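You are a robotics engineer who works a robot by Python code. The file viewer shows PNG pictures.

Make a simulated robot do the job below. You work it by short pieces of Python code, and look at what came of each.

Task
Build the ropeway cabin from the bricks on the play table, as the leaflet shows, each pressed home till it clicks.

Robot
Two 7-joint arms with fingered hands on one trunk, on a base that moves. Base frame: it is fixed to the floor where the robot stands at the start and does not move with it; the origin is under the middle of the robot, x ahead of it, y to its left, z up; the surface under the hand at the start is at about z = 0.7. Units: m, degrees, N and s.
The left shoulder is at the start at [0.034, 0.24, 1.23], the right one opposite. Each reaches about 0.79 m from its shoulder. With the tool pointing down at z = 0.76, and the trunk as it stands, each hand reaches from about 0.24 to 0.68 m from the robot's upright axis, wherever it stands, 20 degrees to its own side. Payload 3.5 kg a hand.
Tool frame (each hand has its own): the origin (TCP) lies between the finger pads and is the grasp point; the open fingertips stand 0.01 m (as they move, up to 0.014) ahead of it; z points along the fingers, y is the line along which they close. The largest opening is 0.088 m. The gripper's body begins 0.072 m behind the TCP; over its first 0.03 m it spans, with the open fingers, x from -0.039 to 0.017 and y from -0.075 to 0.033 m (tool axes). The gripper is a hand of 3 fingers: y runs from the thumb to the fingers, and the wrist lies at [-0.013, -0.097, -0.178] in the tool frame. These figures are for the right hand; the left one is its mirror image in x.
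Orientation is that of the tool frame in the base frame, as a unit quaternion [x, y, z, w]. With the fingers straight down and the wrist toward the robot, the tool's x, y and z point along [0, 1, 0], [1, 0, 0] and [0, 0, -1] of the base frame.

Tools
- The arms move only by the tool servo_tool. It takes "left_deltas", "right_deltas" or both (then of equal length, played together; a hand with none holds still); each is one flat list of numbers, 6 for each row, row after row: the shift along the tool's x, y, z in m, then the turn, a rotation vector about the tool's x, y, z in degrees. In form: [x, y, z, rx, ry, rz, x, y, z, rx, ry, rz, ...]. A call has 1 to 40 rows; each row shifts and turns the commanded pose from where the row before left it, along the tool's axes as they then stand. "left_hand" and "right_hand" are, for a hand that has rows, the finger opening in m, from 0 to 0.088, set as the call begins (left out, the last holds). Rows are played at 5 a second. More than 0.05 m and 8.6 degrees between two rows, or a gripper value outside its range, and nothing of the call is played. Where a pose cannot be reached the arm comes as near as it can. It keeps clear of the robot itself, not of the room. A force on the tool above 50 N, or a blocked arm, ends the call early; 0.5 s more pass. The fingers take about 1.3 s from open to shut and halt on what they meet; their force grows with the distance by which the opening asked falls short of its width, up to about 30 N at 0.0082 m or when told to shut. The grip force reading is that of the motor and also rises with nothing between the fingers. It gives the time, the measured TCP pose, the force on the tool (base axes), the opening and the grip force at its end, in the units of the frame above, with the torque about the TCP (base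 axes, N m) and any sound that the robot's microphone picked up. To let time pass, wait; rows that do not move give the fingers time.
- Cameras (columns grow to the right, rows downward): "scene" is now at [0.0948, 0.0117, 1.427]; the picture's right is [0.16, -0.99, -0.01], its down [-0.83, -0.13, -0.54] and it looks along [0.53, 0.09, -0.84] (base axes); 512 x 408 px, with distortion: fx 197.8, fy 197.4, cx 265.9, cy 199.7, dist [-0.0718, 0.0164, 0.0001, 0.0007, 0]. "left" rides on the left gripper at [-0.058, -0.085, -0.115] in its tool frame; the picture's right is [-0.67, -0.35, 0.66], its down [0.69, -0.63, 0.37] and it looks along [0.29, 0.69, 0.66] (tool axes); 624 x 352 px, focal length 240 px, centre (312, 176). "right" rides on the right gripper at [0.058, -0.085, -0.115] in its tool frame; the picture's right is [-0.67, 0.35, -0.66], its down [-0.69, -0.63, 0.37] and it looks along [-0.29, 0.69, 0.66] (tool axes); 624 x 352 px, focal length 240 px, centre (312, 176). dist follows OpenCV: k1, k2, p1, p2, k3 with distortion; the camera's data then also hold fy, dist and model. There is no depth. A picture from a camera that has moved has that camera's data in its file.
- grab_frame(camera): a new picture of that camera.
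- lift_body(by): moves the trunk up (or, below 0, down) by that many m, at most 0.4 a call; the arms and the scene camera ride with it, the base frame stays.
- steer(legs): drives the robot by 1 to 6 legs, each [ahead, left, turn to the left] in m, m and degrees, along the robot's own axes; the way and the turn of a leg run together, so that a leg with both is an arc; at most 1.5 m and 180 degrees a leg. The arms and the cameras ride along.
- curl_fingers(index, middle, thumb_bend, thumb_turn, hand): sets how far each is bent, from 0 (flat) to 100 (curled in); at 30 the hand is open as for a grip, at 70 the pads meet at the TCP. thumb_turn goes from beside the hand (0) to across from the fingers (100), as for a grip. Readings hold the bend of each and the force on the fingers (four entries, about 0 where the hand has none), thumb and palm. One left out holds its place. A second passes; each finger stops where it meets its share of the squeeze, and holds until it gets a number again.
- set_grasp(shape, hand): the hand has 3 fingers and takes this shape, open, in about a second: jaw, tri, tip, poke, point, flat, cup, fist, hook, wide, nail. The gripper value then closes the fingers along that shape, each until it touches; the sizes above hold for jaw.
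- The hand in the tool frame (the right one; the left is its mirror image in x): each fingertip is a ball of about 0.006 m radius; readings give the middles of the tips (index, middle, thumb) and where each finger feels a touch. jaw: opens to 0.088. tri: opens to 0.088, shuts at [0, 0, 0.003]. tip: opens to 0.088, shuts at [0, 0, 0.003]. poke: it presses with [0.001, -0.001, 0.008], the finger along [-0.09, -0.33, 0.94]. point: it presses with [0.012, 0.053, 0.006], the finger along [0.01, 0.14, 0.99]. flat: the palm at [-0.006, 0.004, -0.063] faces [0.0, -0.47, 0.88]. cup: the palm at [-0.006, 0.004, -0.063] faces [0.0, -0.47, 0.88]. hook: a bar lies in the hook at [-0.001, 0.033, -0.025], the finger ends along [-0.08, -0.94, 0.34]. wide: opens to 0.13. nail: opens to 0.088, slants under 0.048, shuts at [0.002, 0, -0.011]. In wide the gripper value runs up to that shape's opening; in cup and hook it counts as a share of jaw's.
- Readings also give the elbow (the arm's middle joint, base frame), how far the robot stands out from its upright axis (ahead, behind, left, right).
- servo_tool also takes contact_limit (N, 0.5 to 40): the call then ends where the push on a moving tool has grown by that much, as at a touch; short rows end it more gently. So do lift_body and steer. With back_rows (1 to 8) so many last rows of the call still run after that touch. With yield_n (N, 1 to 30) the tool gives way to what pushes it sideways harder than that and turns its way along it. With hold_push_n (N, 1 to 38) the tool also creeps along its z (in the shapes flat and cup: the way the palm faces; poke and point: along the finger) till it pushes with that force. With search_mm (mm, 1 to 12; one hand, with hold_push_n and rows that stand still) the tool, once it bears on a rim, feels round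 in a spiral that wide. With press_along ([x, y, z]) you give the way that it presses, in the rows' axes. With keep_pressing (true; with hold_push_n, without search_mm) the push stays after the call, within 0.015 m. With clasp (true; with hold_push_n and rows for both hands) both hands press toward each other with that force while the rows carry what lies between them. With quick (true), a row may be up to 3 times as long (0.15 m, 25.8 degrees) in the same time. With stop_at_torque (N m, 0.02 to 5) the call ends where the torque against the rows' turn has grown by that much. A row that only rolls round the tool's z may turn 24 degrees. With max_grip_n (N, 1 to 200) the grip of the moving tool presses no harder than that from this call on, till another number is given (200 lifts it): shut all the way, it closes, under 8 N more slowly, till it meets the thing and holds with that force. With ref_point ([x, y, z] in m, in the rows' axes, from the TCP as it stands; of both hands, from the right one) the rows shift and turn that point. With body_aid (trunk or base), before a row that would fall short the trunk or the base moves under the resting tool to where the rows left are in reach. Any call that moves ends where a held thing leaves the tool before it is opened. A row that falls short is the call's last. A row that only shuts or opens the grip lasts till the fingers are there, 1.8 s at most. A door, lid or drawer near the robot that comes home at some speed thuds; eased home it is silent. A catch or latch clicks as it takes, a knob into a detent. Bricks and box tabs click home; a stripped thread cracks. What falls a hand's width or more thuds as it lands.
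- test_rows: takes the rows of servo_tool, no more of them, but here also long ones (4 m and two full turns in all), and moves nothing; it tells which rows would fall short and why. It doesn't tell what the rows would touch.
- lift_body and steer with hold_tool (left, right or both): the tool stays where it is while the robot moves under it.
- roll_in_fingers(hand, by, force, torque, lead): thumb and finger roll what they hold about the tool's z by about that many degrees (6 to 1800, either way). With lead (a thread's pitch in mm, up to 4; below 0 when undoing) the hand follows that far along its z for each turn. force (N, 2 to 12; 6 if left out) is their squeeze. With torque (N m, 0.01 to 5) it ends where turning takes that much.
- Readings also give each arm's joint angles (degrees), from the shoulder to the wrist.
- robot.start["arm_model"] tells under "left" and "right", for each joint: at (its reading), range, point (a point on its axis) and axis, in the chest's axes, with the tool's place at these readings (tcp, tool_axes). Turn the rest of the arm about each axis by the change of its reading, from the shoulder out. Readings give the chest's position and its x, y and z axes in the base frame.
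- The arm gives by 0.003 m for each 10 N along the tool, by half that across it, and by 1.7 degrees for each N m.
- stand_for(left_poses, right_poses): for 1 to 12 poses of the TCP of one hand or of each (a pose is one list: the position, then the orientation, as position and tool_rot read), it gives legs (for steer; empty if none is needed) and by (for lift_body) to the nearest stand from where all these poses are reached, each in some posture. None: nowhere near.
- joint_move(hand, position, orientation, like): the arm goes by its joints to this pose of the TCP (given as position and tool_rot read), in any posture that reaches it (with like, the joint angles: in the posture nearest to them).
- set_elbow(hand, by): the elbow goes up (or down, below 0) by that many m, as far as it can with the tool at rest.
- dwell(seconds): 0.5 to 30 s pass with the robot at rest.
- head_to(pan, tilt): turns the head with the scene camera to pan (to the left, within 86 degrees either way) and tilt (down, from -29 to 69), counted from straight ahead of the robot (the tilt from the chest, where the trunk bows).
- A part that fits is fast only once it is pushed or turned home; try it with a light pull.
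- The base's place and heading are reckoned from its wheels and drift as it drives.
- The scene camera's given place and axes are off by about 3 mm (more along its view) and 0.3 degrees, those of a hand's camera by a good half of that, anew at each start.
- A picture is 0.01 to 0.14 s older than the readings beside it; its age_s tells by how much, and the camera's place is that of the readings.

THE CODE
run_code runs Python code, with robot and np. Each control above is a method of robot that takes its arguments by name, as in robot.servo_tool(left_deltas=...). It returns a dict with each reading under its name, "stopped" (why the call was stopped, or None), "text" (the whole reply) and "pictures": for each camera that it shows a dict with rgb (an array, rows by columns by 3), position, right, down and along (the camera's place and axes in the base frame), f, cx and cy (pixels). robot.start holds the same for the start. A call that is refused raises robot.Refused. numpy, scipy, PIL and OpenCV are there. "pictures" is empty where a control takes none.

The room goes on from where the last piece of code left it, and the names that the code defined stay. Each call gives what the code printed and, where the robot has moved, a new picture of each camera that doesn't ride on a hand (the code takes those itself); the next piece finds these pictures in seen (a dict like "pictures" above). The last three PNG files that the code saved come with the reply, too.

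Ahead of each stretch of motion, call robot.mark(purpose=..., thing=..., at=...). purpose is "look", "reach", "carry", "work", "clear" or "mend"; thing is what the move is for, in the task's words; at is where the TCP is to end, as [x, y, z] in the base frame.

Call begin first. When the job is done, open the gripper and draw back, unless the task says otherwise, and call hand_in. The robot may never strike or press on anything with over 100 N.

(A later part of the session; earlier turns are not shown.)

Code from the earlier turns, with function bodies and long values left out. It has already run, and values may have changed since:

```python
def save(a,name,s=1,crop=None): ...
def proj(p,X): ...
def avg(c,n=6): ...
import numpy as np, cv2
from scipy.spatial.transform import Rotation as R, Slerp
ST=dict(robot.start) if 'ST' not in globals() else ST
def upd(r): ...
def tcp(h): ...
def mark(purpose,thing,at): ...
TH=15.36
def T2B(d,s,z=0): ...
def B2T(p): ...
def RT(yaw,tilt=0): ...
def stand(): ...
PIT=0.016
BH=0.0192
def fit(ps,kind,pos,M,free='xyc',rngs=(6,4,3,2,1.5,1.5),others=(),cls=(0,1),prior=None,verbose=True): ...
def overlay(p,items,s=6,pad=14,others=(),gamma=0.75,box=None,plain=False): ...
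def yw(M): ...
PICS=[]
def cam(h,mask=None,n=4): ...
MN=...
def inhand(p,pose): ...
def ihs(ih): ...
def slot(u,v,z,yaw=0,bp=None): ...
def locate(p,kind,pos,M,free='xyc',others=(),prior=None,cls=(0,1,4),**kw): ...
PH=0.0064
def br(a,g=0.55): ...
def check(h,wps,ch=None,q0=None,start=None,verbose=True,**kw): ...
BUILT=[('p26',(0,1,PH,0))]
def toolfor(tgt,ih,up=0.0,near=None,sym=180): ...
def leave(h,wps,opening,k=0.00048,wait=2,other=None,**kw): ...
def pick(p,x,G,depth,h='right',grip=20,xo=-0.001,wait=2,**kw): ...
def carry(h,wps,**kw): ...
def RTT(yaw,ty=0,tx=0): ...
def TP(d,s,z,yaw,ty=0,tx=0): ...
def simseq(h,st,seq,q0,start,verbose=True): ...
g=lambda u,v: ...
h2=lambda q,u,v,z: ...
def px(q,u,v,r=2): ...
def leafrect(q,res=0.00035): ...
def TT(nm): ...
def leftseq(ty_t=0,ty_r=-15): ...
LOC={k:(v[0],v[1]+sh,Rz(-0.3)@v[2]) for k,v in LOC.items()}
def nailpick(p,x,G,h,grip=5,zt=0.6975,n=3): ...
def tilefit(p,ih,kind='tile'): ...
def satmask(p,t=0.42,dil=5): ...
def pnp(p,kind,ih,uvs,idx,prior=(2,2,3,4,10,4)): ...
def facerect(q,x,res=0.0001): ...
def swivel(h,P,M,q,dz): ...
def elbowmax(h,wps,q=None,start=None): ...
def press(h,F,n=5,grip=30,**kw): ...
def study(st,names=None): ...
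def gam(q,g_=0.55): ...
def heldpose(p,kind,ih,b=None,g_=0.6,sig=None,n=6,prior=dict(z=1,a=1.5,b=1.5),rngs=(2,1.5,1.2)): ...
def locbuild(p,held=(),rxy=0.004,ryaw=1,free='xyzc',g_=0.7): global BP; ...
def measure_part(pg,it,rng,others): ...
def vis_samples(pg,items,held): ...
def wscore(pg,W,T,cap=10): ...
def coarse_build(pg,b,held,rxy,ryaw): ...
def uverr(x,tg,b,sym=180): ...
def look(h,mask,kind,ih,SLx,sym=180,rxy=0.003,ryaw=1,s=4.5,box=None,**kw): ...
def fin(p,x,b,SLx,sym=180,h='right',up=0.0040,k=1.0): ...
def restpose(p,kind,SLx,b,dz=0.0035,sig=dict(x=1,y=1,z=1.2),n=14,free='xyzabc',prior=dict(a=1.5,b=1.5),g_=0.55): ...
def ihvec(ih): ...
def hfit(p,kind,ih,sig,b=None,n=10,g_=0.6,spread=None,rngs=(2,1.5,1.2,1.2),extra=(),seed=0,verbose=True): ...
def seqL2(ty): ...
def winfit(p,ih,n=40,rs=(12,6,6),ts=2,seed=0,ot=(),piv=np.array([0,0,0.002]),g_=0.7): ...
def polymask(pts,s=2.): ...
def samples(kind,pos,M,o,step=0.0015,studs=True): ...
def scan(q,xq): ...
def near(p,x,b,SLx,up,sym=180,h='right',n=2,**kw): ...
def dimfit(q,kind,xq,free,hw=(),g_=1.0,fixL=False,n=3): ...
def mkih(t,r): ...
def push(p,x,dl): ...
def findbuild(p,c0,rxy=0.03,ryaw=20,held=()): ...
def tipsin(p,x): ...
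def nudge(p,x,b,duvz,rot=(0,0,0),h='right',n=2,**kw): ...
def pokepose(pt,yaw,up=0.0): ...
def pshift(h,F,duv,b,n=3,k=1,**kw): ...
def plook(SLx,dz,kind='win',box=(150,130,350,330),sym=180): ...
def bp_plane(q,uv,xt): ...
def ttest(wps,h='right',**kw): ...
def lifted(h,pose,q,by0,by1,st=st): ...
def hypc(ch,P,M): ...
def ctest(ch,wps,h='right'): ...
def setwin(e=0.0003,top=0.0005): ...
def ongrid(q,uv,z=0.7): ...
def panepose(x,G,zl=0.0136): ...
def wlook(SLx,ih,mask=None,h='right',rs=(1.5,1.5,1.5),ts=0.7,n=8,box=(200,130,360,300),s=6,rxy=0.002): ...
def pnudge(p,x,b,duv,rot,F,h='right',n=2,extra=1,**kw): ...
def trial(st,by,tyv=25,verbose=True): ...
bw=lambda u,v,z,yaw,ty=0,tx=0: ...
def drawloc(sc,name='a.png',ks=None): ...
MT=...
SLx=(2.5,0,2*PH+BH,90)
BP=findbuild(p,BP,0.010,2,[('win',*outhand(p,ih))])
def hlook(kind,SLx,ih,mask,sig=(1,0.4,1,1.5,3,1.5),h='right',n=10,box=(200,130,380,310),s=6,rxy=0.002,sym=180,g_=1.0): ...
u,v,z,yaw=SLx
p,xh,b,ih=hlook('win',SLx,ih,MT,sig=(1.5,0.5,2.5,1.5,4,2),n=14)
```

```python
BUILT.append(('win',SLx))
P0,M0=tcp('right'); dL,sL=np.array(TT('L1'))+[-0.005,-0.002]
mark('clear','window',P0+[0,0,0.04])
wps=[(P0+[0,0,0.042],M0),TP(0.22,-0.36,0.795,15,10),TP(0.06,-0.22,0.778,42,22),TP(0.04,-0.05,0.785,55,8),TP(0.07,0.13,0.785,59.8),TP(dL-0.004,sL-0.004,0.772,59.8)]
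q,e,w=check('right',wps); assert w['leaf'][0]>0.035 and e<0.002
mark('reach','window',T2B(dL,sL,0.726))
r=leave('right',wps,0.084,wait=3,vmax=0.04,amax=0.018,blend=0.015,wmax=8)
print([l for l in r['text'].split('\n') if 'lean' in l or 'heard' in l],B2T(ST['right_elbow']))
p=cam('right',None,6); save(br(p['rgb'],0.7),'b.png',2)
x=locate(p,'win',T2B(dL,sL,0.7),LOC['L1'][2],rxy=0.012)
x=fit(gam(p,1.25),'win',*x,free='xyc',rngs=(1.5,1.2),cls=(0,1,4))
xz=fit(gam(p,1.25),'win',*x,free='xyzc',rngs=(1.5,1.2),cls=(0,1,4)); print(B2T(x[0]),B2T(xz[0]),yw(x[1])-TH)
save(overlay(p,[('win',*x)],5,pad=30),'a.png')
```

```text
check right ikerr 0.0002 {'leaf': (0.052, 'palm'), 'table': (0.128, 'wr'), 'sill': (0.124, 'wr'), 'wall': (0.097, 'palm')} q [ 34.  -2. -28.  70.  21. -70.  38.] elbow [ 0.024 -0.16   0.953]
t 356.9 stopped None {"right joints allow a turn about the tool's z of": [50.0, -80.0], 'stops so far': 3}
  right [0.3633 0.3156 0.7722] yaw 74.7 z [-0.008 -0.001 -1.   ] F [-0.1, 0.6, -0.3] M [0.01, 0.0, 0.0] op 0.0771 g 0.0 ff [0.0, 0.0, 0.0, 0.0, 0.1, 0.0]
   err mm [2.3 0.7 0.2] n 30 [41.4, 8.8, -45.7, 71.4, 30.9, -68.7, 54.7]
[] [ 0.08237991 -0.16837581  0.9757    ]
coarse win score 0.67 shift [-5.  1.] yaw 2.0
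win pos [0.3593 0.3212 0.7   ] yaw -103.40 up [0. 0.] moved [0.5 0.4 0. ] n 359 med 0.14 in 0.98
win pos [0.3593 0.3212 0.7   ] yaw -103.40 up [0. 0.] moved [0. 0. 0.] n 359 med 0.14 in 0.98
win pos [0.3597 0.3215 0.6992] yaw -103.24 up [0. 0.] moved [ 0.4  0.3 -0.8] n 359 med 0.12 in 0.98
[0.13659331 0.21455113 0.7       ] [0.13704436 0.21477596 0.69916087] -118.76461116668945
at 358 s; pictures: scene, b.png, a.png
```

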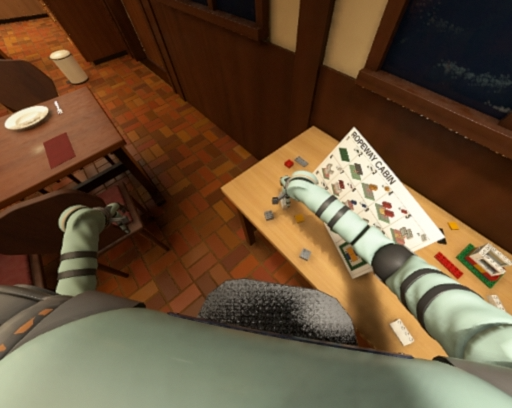

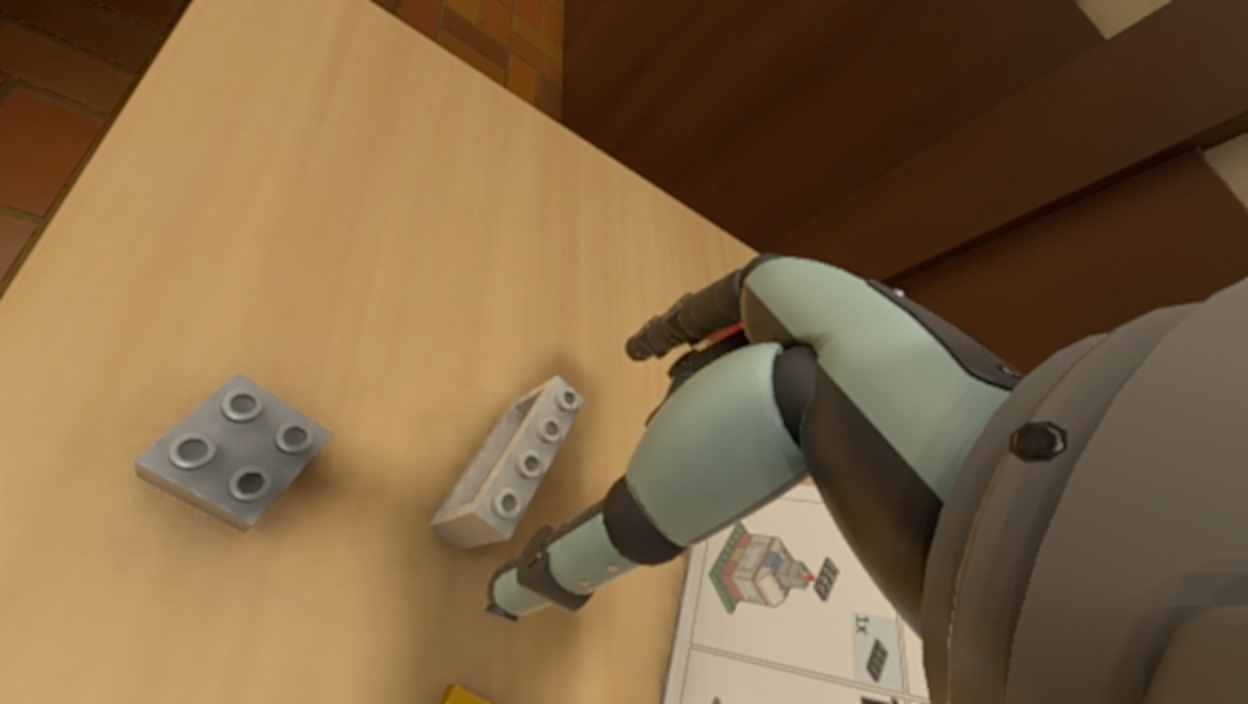

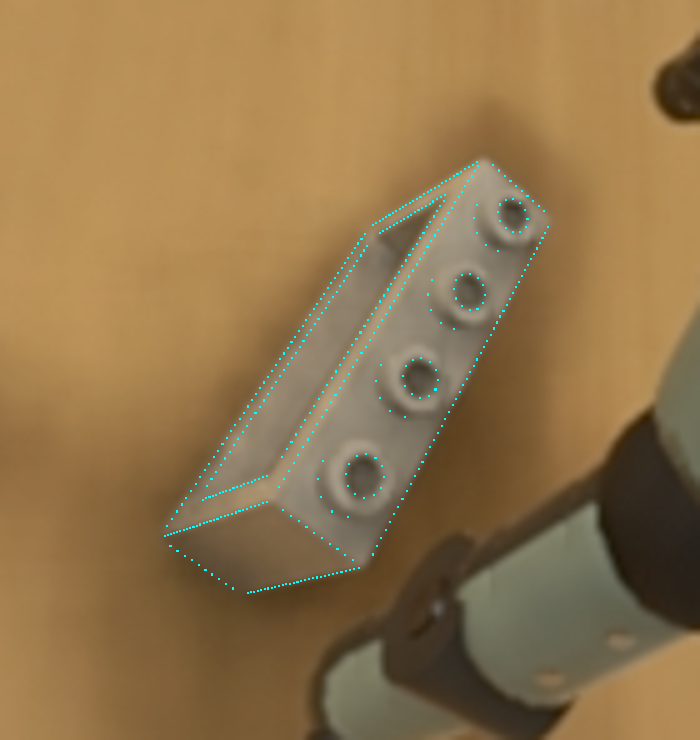

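```python
G=RTT(yw(x[1])-TH+180); xw=(x[0]+[0.0002,0.0001,-0.0004],x[1])
r=pick(p,xw,G,0.026,grip=16,xo=0.0,wait=3)
print(ST['right_fingertips'],ST['right_finger forces'],ST.get('right_touch'))
p=cam('right',MT,6)
ih=inhand(p,xw); print(ihs(ih)); ig=(np.array([ih[0][0],0.0006,ih[0][2]]),ih[1])
xh=hfit(p,'win',ig,(1.2,0.4,1.0,1.5,3,2),n=12,g_=1.0); ih=inhand(p,xh); tipsin(p,xh)
save(overlay(p,[('win',*xh)],5,pad=30),'a.png')
```

```text
t 361.5 stopped None {"right joints allow a turn about the tool's z of": [50.0, -60.0], 'stops so far': 3}
  right [0.3602 0.3206 0.7247] yaw 76.7 z [ 0.002 -0.002 -1.   ] F [-0.4, 0.5, -0.1] M [-0.01, 0.01, -0.02] op 0.0771 g 0.0 ff [0.0, 0.1, 0.0, 0.0, 0.0, 0.0]
   err mm [-0.6  0.2 -0.1] deg [-0.19 -0.11  0.1 ] q [42.6, 5.8, -49.0, 59.0, 26.8, -56.0, 50.3] n 5
t 363.5 stopped None {'left_mean force': [-0.15, -0.11, -0.01], 'right_mean force': [0.15, 0.03, -0.12], 'right_touch': [[-0.0015, 0.0318, 0.0032], None, [-0.0003, -0.0324, 0.0031]], "right joints allow a turn about the tool's z of": [50.0, -60.0], 'stops so far': 3}
  right [0.3604 0.3205 0.7252] yaw 76.7 z [ 0.002 -0.002 -1.   ] F [-1.0, -0.4, 0.7] M [-0.01, -0.02, 0.05] op 0.0588 g 16.4 ff [15.0, 0.1, 0.0, 0.0, 14.9, 0.1]
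[[-0.0003, 0.0343, 0.0035], [-0.0069, -0.003, -0.0474], [-0.0004, -0.0347, 0.0023]] [15.0, 0.1, 0.0, 0.0, 14.9, 0.1] [[-0.0015, 0.0318, 0.0032], None, [-0.0003, -0.0324, 0.0031]]
inhand [-0.1  1.1 26.2] rot [-0.1  0.2  0.3]
  held 0.679 [-0.4  0.4 25.3 -0.3  1.5  0.4]
  held 0.677 [-0.4  0.4 25.3 -0.3  1.4  0.4]
  held 0.677 [-0.4  0.4 25.3 -0.3  1.4  0.4]
tips [[-34.0, -0.9, 21.6], [3.0, 4.6, 72.9], [35.0, -0.4, 23.2]] touch [[-31.5, 0.3, 22.0], None, [32.7, -0.5, 22.4]]
at 363 s; pictures: scene, a.png
```

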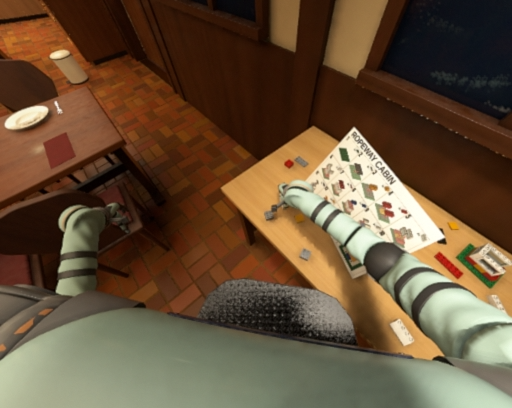

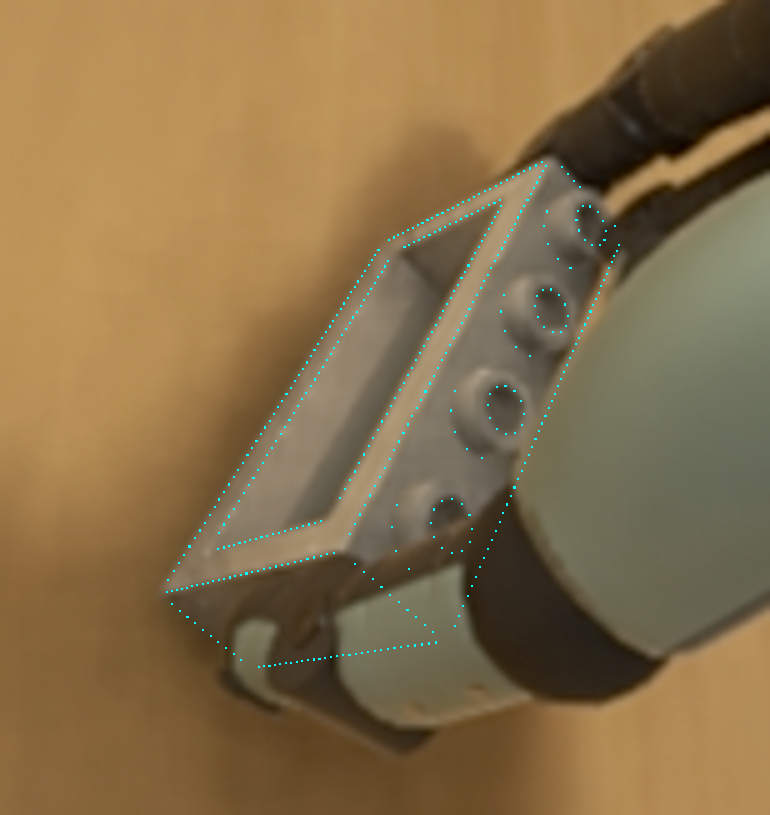

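```python
SLx=(-2.5,0,2*PH+BH,90); tg=slot(*SLx)
P0,M0=tcp('right')
Pg,Mg=toolfor(tg,ih,0.012,RT(-9),180); print(B2T(Pg),R.from_matrix(RT(0).T@Mg).as_rotvec(degrees=True))
mark('carry','window',Pg-[0,0,0.012])
vv=-BP[1][:,1]; uu=BP[1][:,0]
wps=[(P0+[0,0,0.045],M0),TP(0.07,0.12,0.785,59.8),TP(0.04,-0.05,0.785,55,8),TP(0.06,-0.22,0.78,42,22),TP(0.22,-0.40,0.785,12,10),(Pg-0.014*uu-0.09*vv+[0,0,0.008],Mg),(Pg-0.010*uu,Mg)]
r=carry('right',wps,vmax=0.038,amax=0.017,wmax=7)
print(ST['right_fingertips'],ST['right_finger forces'],ST.get('right_touch'))
p,xh,b,ih=hlook('win',SLx,ih,MT,sig=(1.5,0.4,1.5,1.5,4,2),rxy=0.005,box=(170,110,370,320),s=5); tipsin(p,xh); save(br(p['rgb'],0.7),'b.png',2)
```

```text
[ 0.47350001 -0.48599992  0.76928134] [ 0.40273346 -1.43520631  9.10074974]
check right ikerr 0.0003 {'leaf': (0.053, 'palm'), 'table': (0.1, 'wr'), 'sill': (0.139, 'wr'), 'wall': (0.11, 'palm')} q [  9.  74. -36.  52.  74. -26.  47.] elbow [ 0.137 -0.49   1.108]
t 370.6 stopped None {'right_touch': [[-0.0003, 0.0311, 0.0029], None, [0.0, -0.0319, 0.0031]], "right joints allow a turn about the tool's z of": [70.0, 0.0], 'stops so far': 3}
  right [ 0.8715 -0.2755  0.7683] yaw 6.3 z [-0.003 -0.027 -1.   ] F [0.0, 0.4, 1.0] M [0.02, 0.03, 0.0] op 0.0583 g 16.6 ff [14.8, 0.0, 0.0, 0.0, 14.8, 0.1]
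   err mm [ 0.7 -0.5 -1. ] deg [-0.07  0.03  0.06] q [6.8, 74.3, -32.5, 53.8, 72.5, -27.4, 47.3] n 29
[[-0.0001, 0.035, 0.0035], [-0.0066, -0.0024, -0.0487], [-0.0004, -0.0347, 0.0023]] [14.8, 0.0, 0.0, 0.0, 14.8, 0.1] [[-0.0003, 0.0311, 0.0029], None, [0.0, -0.0319, 0.0031]]
coarse build 0.70 [-0.001  0.     0.   ]
build [ 0.4794 -0.4483  0.6991] yaw 79.56 n 1585 med 0.31
  held 0.617 [-0.4  0.3 25.9 -0.2  1.9  0.4]
  held 0.617 [-0.4  0.3 25.9 -0.1  1.9  0.4]
  held 0.421 [ 0.4  1.  25.  -0.   0.7  3.8]
OFF u,v,z mm [-8.88  2.07 10.11]  rot about u,v,z [0.1  1.08 1.11]
tips [[-34.8, -1.3, 22.2], [2.4, 3.8, 74.8], [34.9, -0.5, 23.7]] touch [[-30.9, -1.1, 22.9], None, [32.1, -0.9, 22.9]]
at 371 s; pictures: scene, a.png, b.png
```

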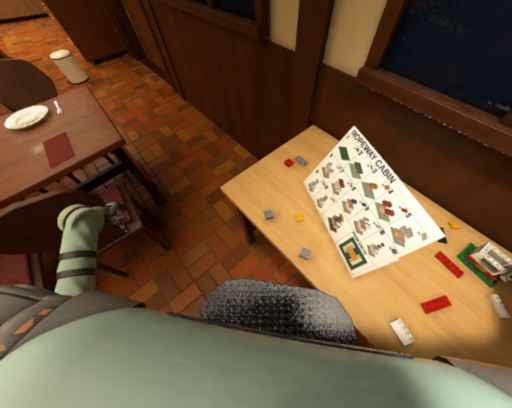

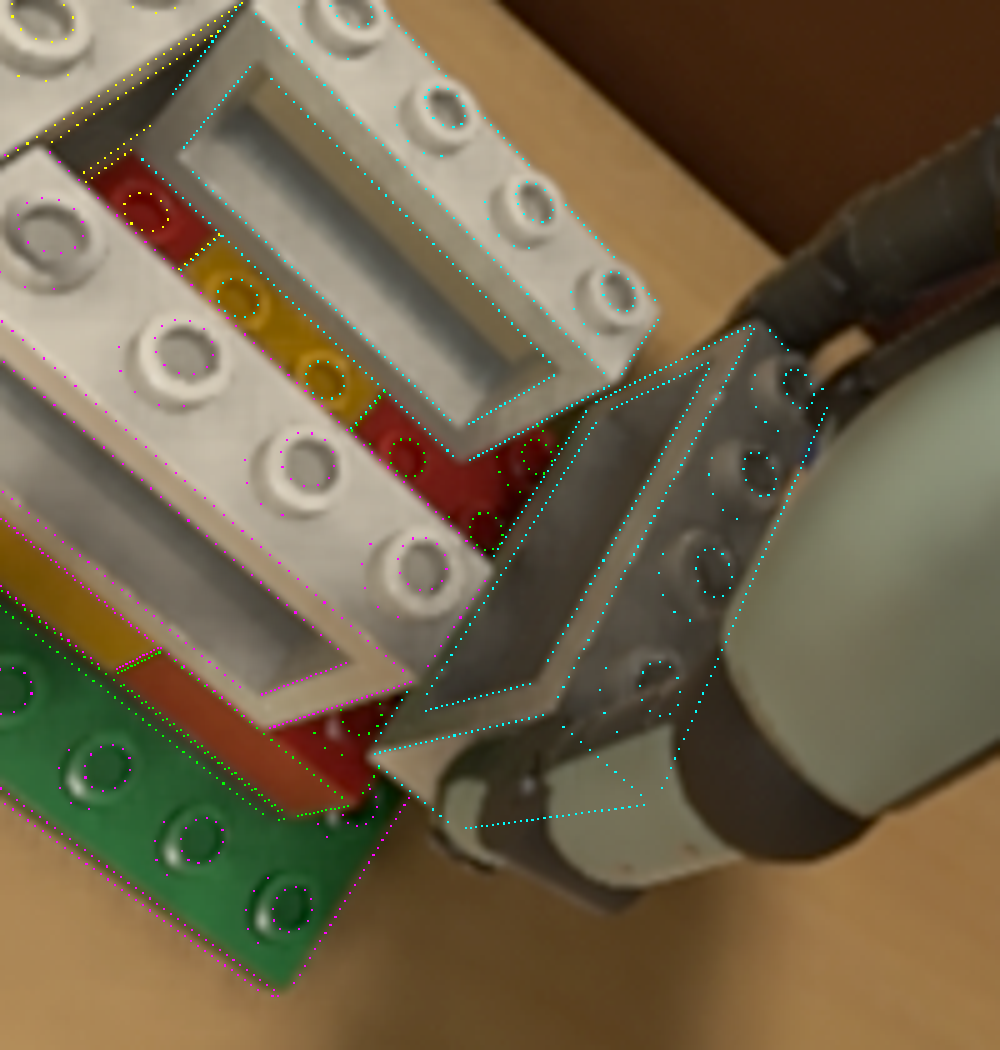

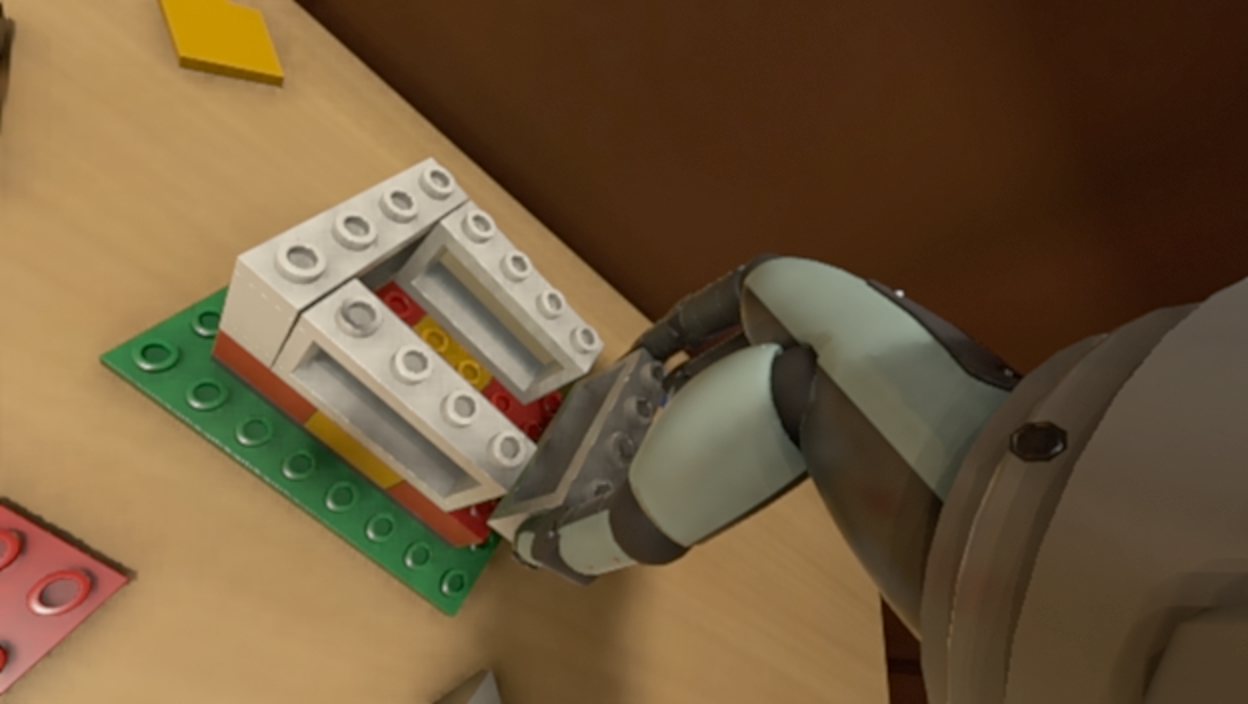

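```python
u,v,z,yaw=SLx
r=near(p,xh,b,(u-0.0012/PIT,v,z,yaw),0.0062,n=3) if False else near(p,xh,b,(u-0.0012/PIT,v,z,yaw),0.0062)
p,xh,b,ih=hlook('win',SLx,ih,MT,sig=(0.7,0.3,0.6,1,2,1),box=(170,110,370,320),s=5); tipsin(p,xh)
```

```text
move [-2.78  7.92 -4.02] [-1.06 -0.21 -1.11]
t 371.5 stopped None {'right_touch': [[0.0006, 0.032, 0.003], None, [0.0006, -0.032, 0.0027]], "right joints allow a turn about the tool's z of": [70.0, 0.0], 'stops so far': 3}
  right [ 0.871  -0.266   0.7649] yaw 5.5 z [ 0.    -0.035 -0.999] F [-0.8, 0.6, -0.1] M [-0.01, 0.01, -0.05] op 0.0583 g 16.2 ff [14.7, 0.0, 0.0, 0.0, 14.8, 0.0]
   err mm [2.3 1.6 0.6] deg [0.58 0.   0.3 ] q [7.6, 73.3, -32.4, 54.9, 66.5, -29.6, 54.1] n 3
coarse build 0.70 [0. 0. 0.]
build [ 0.479  -0.4486  0.7005] yaw 79.63 n 1482 med 0.30
  held 0.530 [-0.3  0.3 25.7 -0.1  2.1  0.9]
  held 0.529 [-0.2  0.3 25.7 -0.1  2.1  0.8]
  held 0.528 [-0.2  0.3 25.7 -0.1  2.1  0.9]
OFF u,v,z mm [-0.19  0.54  6.23]  rot about u,v,z [ 0.09  0.46 -0.33]
tips [[-34.9, -1.1, 22.4], [2.5, 3.7, 74.6], [34.9, -0.2, 23.4]] touch [[-31.8, -2.2, 22.6], None, [32.2, -1.2, 23.0]]
at 372 s; pictures: scene, a.png
```

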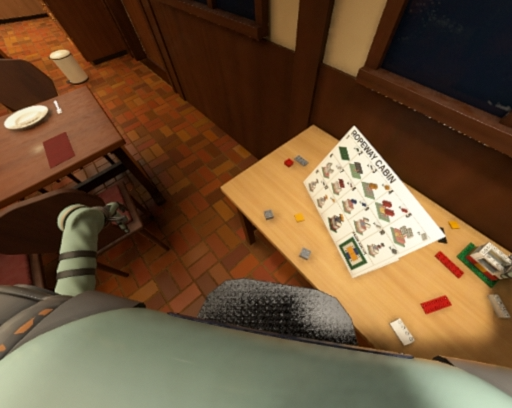

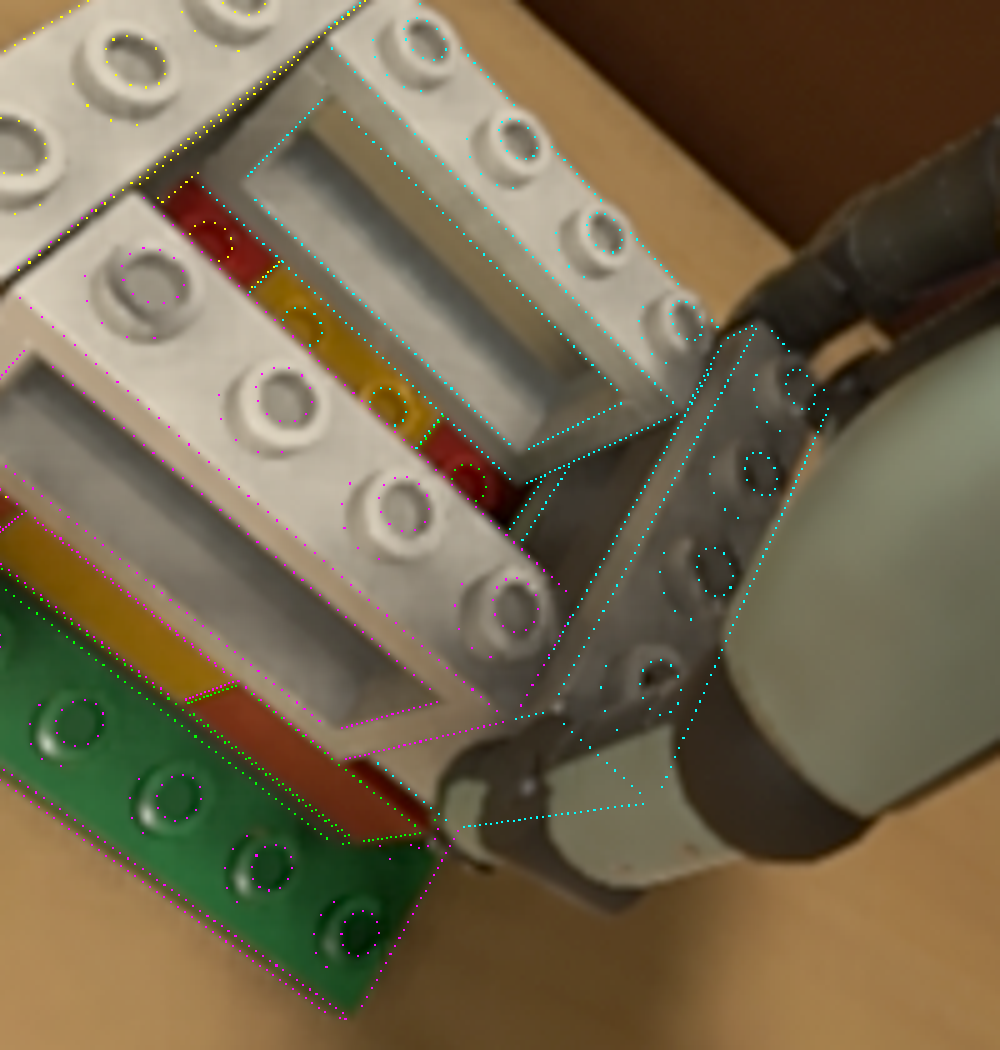

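```python
r=nudge(p,xh,b,(0.0,-0.55,-1.2),n=1)
mark('work','window',tcp('right')[0]-[0,0,0.005])
r=press('right',7,3,grip=None)
p,xh,b,ih=hlook('win',SLx,ih,MT,sig=(1,0.4,1,1,3,1.5),box=(170,110,370,320),s=5); tipsin(p,xh)
```

```text
t 371.9 stopped None {'right_touch': [[0.0006, 0.0315, 0.0033], None, [-0.0001, -0.0321, 0.0031]], "right joints allow a turn about the tool's z of": [70.0, 0.0], 'stops so far': 3}
  right [ 0.8694 -0.2676  0.7633] yaw 5.5 z [ 0.    -0.035 -0.999] F [0.8, -0.2, -1.0] M [0.0, 0.01, 0.04] op 0.0583 g 16.2 ff [14.8, 0.1, 0.0, 0.0, 14.7, 0.0]
t 373.0 stopped None {'left_mean force': [0.16, 0.1, 0.04], 'right_mean force': [0.11, 0.19, 3.28], 'right_touch': [[-0.0001, 0.0312, 0.0032], None, [-0.0003, -0.0319, 0.004]], "right joints allow a turn about the tool's z of": [70.0, 0.0], 'stops so far': 3}
  right [ 0.8703 -0.2672  0.7595] yaw 5.5 z [ 0.001 -0.041 -0.999] F [-1.1, 0.5, 6.0] M [0.01, -0.01, 0.02] op 0.0583 g 16.1 ff [14.5, 0.0, 0.0, 0.1, 15.3, 0.0]
HEARD None
coarse build 0.67 [0.001 0.    0.   ]
build [ 0.4792 -0.4488  0.7008] yaw 79.62 n 1461 med 0.29
  held 0.452 [ 0.   0.4 25.3  0.2  2.8  1.4]
  held 0.444 [-0.3  0.2 24.9  0.6  1.7  0.6]
  held 0.442 [-0.4  0.2 25.  -0.   1.8  0.4]
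OFF u,v,z mm [-0.1   0.46  1.84]  rot about u,v,z [ 0.32  1.03 -0.88]
tips [[-34.8, -1.7, 22.6], [2.9, 3.0, 74.3], [35.1, 0.1, 22.9]] touch [[-30.7, -1.7, 22.2], None, [32.3, 0.0, 21.2]]
at 373 s; pictures: scene, a.png
```

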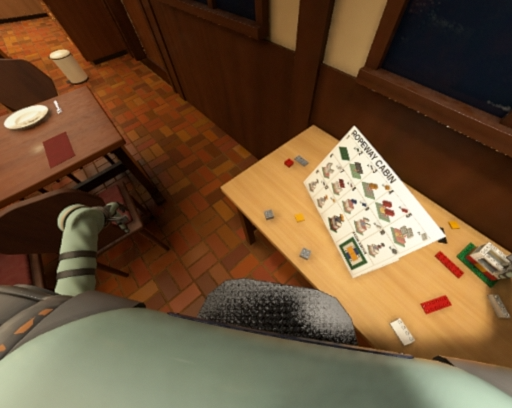

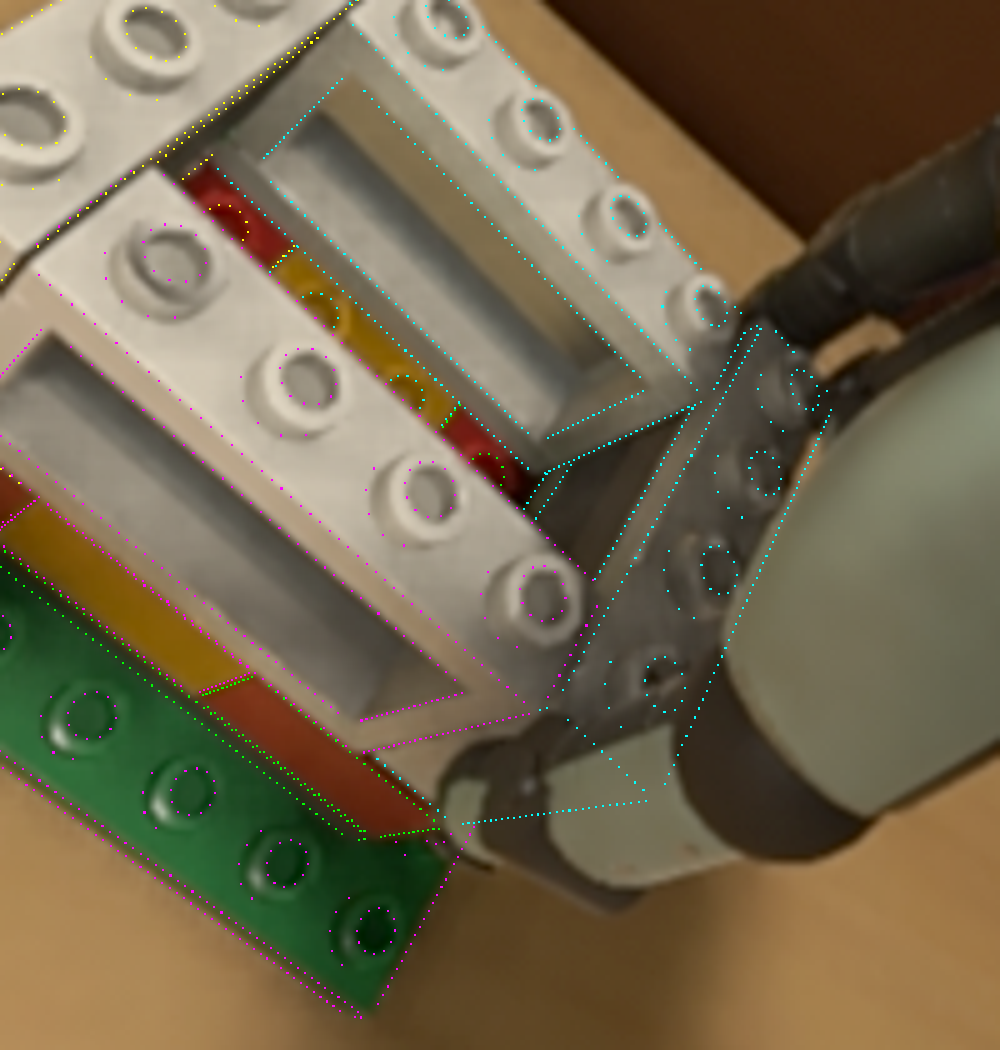

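```python
r=press('right',20,4,grip=26)
p,xh,b,ih=hlook('win',SLx,ih,MT,sig=(1,0.4,1.5,1,3,1.5),box=(170,110,370,320),s=5); tipsin(p,xh)
def locall(p,names):
    for nm in names:
        k_,ps_,M_=LOC[nm]; uv=proj(p,np.array([ps_]))[0]; print(nm,uv.round())
locall(p,['P1','S2','K','tR','blue'])
```

```text
t 374.2 stopped None {'left_mean force': [-0.03, -0.01, -0.05], 'right_mean force': [-0.19, -1.48, 12.21], 'right_touch': [[0.0011, 0.0324, 0.0024], None, [-0.0013, -0.0302, 0.0031]], "right joints allow a turn about the tool's z of": [60.0, 0.0], 'heard': 'click', 'stops so far': 3}
  right [ 0.8697 -0.2676  0.7543] yaw 5.2 z [ 0.005 -0.045 -0.999] F [-1.1, -1.1, 15.3] M [0.0, 0.07, -0.12] op 0.0548 g 25.8 ff [24.7, 0.1, 0.0, 0.1, 25.9, 0.0]
HEARD click
coarse build 0.68 [0.001 0.    0.   ]
build [ 0.4794 -0.4491  0.7016] yaw 79.59 n 1443 med 0.28
  held 0.473 [ 0.3  0.4 24.9  1.2  4.   0.6]
  held 0.468 [ 0.6  0.4 24.6  0.7  4.1  1. ]
  held 0.413 [-0.2  0.5 24.6  0.4  1.7 -0.1]
OFF u,v,z mm [-0.49  0.37 -1.69]  rot about u,v,z [ 1.27  1.93 -0.44]
tips [[-34.7, -2.4, 22.6], [4.3, 1.7, 73.8], [36.3, 0.9, 21.2]] touch [[-31.5, -2.8, 23.0], None, [31.0, 0.4, 21.2]]
P1 [-35. 266.]
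S2 [256. 402.]
K [-55.  32.]
tR [118.  13.]
blue [359. 213.]
at 374 s; pictures: scene, a.png
```

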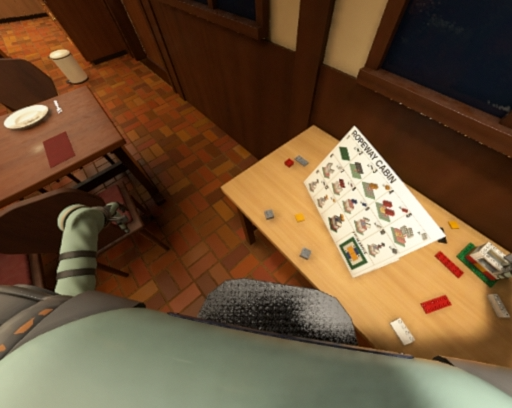

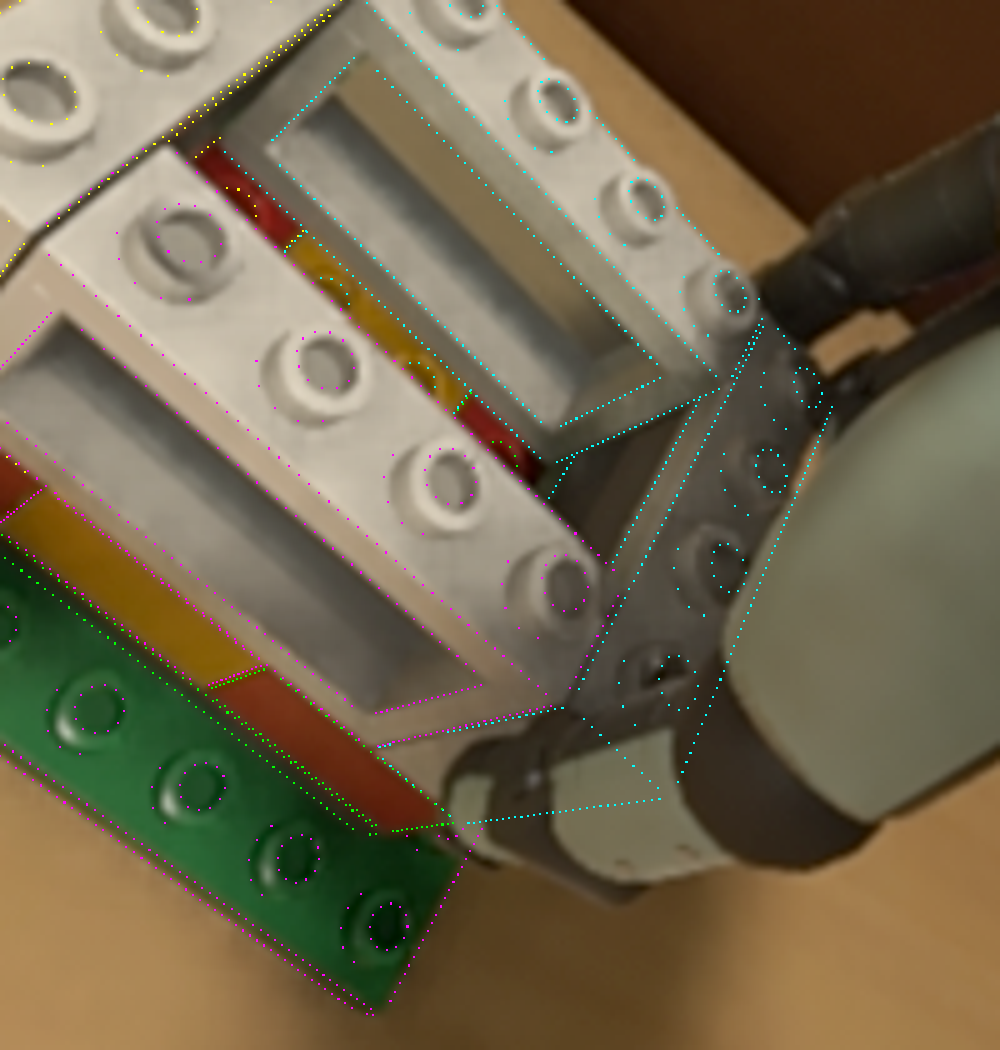

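```python
BUILT.append(('win',SLx))
q0=np.array(ST['right_joint angles'],float); P0,M0=tcp('right'); print(q0,B2T(ST['right_elbow']))
pp=PICS[-4]
xP1=locate(pp,'p26',*LOC['P1'][1:],rxy=0.012) if False else None
print([ (i,proj(q,np.array([LOC['P1'][1]]))[0].round()) for i,q in list(enumerate(PICS))[-14:]])
q=[q for q in PICS if abs(q['st']['time_s']-330)<1.5][0]
xP1=locate(q,'p26',*LOC['P1'][1:],rxy=0.014); print(B2T(xP1[0]),yw(xP1[1])-TH)
sc=avg('scene'); print(ongrid(sc,(436,304),0.706),ongrid(sc,(449,265),0.706))
d1,s1,_=B2T(xP1[0]); y1=(yw(xP1[1])-TH)%180-90
bw=lambda u,v,z,yaw,ty=0,tx=0:(slot(u,v,z)[0],RTT(yw(BP[1])-TH-90+yaw,ty,tx))
seq=[('up',[(P0+[0,0,0.045],M0)]),('hov',[TP(d1,s1-0.03,0.80,y1,10),TP(d1,s1,0.74,y1,13)]),('P1',[TP(d1,s1,0.697,y1,13)]),('b',[TP(d1,s1,0.79,y1,13),bw(0,1,0.08,0,13)]),('poke',[bw(0,1,0.088,0,0,-8)]),
 ('P2',[TP(0.30,-0.42,0.80,30,10),TP(0.235,-0.39,0.697,61,13)]),('b',[TP(0.26,-0.40,0.79,50,13),bw(0,-1,0.08,0,13)])]
o=simseq('right',tuple(stand())+(-0.019,),seq,q0,(P0,M0))
print([ (k,np.round(np.array(q['st']['right_fingertips']),4).tolist()) for k,q in enumerate(PICS) if k in (5,6,7,8,20,21)])
```

```text
[  9.4  70.9 -33.1  51.1  66.9 -28.8  51.4] [ 0.13607654 -0.48293501  1.092     ]
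[(117, array([167., 177.])), (118, array([ 555., -759.])), (119, array([ 457., -529.])), (120, array([151., 363.])), (121, array([141., 356.])), (122, array([137., 359.])), (123, array([140., 359.])), (124, array([145., 361.])), (125, array([ 745., 1855.])), (126, array([1249., 3511.])), (127, array([-45., 257.])), (128, array([-25., 268.])), (129, array([-29., 266.])), (130, array([-35., 266.]))]
coarse p26 score 0.70 shift [-9.  8.] yaw 0.0
p26 pos [ 0.7604 -0.1723  0.7   ] yaw 96.27 up [0. 0.] moved [-0.7 -0.3  0. ] n 390 med 0.16 in 0.99
[ 0.39262908 -0.36760041  0.7       ] 80.91322429601244
0.7934283088235294
[ 0.22953374 -0.37260046  0.706     ] [ 0.37867946 -0.34938835  0.706     ]
up     e 0.000 {'leaf': (0.214, 'fore'), 'sill': (0.12, 'wr'), 'wall': (0.109, 'palm')} [  6.  77. -31.  60.  66. -33.  58.] el [ 0.13 -0.5   1.13] reach 0.54
hov    e 0.000 {'leaf': (0.114, 'cam'), 'sill': (0.125, 'wr'), 'wall': (0.116, 'palm')} [ -7.  66. -21.  81.  35. -32.  90.] el [ 0.09 -0.52  1.08] reach 0.49
P1     e 0.000 {'leaf': (0.122, 'cam'), 'sill': (0.233, 'wr'), 'wall': (0.192, 'palm')} [ -2.  59. -24.  71.  31. -26.  86.] el [ 0.08 -0.5   1.05] reach 0.51
b      e 0.000 {'leaf': (0.107, 'cam'), 'sill': (0.123, 'wr'), 'wall': (0.089, 'palm')} [ 14.  71. -38.  46. 104. -21.  23.] el [ 0.15 -0.48  1.1 ] reach 0.56
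poke   e 0.000 {'leaf': (0.196, 'fore'), 'sill': (0.124, 'wr'), 'wall': (0.09, 'palm')} [ 12.  74. -39.  60.  42. -28.  83.] el [ 0.14 -0.49  1.11] reach 0.54
P2     e 0.000 {'leaf': (0.163, 'cam'), 'sill': (0.132, 'wr'), 'wall': (0.102, 'palm')} [ -5.  77. -51.  74. -10.  34.  61.] el [ 0.1  -0.53  1.12] reach 0.50
b      e 0.000 {'leaf': (0.177, 'cam'), 'sill': (0.147, 'wr'), 'wall': (0.121, 'palm')} [ 28.  84. -80.  61.  33.  -1. 112.] el [ 0.17 -0.48  1.16] reach 0.54
[(5, [[0.0012, 0.025, -0.011], [-0.0081, -0.0029, -0.0408], [-0.0005, -0.0282, -0.0113]]), (6, [[0.0006, 0.0188, -0.0094], [-0.0082, -0.0029, -0.0394], [0.0007, -0.0215, -0.011]]), (7, [[0.0022, 0.0184, -0.0104], [-0.0085, -0.0032, -0.0475], [0.0021, -0.0207, -0.0104]]), (8, [[0.0022, 0.0184, -0.0104], [-0.0082, -0.0016, -0.048], [0.001, -0.0202, -0.0109]]), (20, [[0.0016, 0.0189, -0.0114], [-0.0077, -0.0026, -0.045], [0.0013, -0.0211, -0.0121]]), (21, [[0.0018, 0.0184, -0.0102], [-0.0089, -0.0025, -0.0472], [0.0006, -0.0215, -0.0106]])]
at 374 s; pictures: none, as the robot has not moved
```

```python
W1=TP(0.40,-0.41,0.805,y1,8)
mark('clear','window',W1[0])
wps=[(P0+[0,0,0.05],M0),W1]
r=leave('right',wps,0.080,wait=3,vmax=0.03,amax=0.012,blend=0.008)
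p=cam('right',None,4); b=locbuild(p,[],0.003,1,free='xyzabc'); save(br(p['rgb'],0.7),'c.png',2)
mark('reach','red plate',T2B(d1,s1,0.697))
r=upd(robot.set_elbow(hand='right',by=-0.10)); print(ST['right_joint angles'],B2T(ST['right_elbow']))
r=upd(robot.set_grasp(shape='nail',hand='right'))
G=RTT(y1,13)
r=carry('right',[TP(d1-0.008,s1,0.765,y1,13),TP(d1-0.002,s1,0.728,y1,13)],right_hand=0.044,vmax=0.02,amax=0.01)
p=cam('right',MN,6); save(br(p['rgb'],0.7),'b.png',2)
x=locate(p,'p26',*xP1,rxy=0.006); xz=fit(p,'p26',*x,free='xyzc',rngs=(1.5,1.2),cls=(0,1,4)); print(B2T(x[0]),yw(x[1])-TH)
save(overlay(p,[('p26',*x)],5,pad=20),'a.png'); print(ST['right_fingertips'])
```

```text
t 376.8 stopped None {"right joints allow a turn about the tool's z of": [90.0, -100.0], 'stops so far': 3}
  right [ 0.7778 -0.2104  0.8056] yaw 6.4 z [-0.019  0.146 -0.989] F [0.7, -0.2, -0.7] M [0.0, 0.03, 0.0] op 0.0787 g 0.2 ff [0.1, 0.1, 0.0, 0.0, 0.0, 0.0]
   err mm [-1.   0.9  0.6] n 11 [-16.5, 81.4, -15.2, 89.7, 45.9, -34.0, 91.2]
coarse build 0.44 [0.001 0.002 1.   ]
build [ 0.4806 -0.4491  0.6977] yaw 79.43 n 1845 med 0.46
[-17.6, 57.6, 11.5, 89.6, 53.3, -53.1, 63.7] [ 0.0396009  -0.53514517  1.0541    ]
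check right ikerr 0.0003 {'leaf': (0.11, 'cam'), 'table': (0.087, 'wr'), 'sill': (0.188, 'wr'), 'wall': (0.186, 'palm')} q [-10.  47.   5.  80.  43. -43.  61.] elbow [ 0.035 -0.498  1.001]
t 380.5 stopped None {"right joints allow a turn about the tool's z of": [120.0, -20.0], 'stops so far': 3}
  right [ 0.7601 -0.1738  0.7283] yaw 6.3 z [-0.025  0.222 -0.975] F [-0.7, -0.4, -0.9] M [0.02, 0.0, 0.02] op 0.0441 g 0.0 ff [0.0, 0.1, 0.0, 0.0, 0.0, 0.0]
   err mm [ 1.6 -0.9  0.3] deg [-0.07  0.01  0.01] q [-10.4, 47.4, 4.9, 80.3, 43.0, -42.6, 60.9] n 7
coarse p26 score 0.42 shift [ 2. -1.] yaw 0.0
p26 pos [ 0.7616 -0.1738  0.7   ] yaw 96.26 up [0. 0.] moved [-0.8 -0.5  0. ] n 211 med 0.20 in 0.89
p26 pos [ 0.7629 -0.1737  0.6979] yaw 96.29 up [0. 0.] moved [ 1.3  0.1 -2.1] n 215 med 0.16 in 1.00
[ 0.3933828  -0.36936402  0.7       ] 80.89553127950012
[[0.0001, 0.0276, -0.0117], [-0.0072, -0.0026, -0.0403], [-0.0005, -0.0288, -0.0109]]
at 381 s; pictures: scene, c.png, b.png, a.png
```

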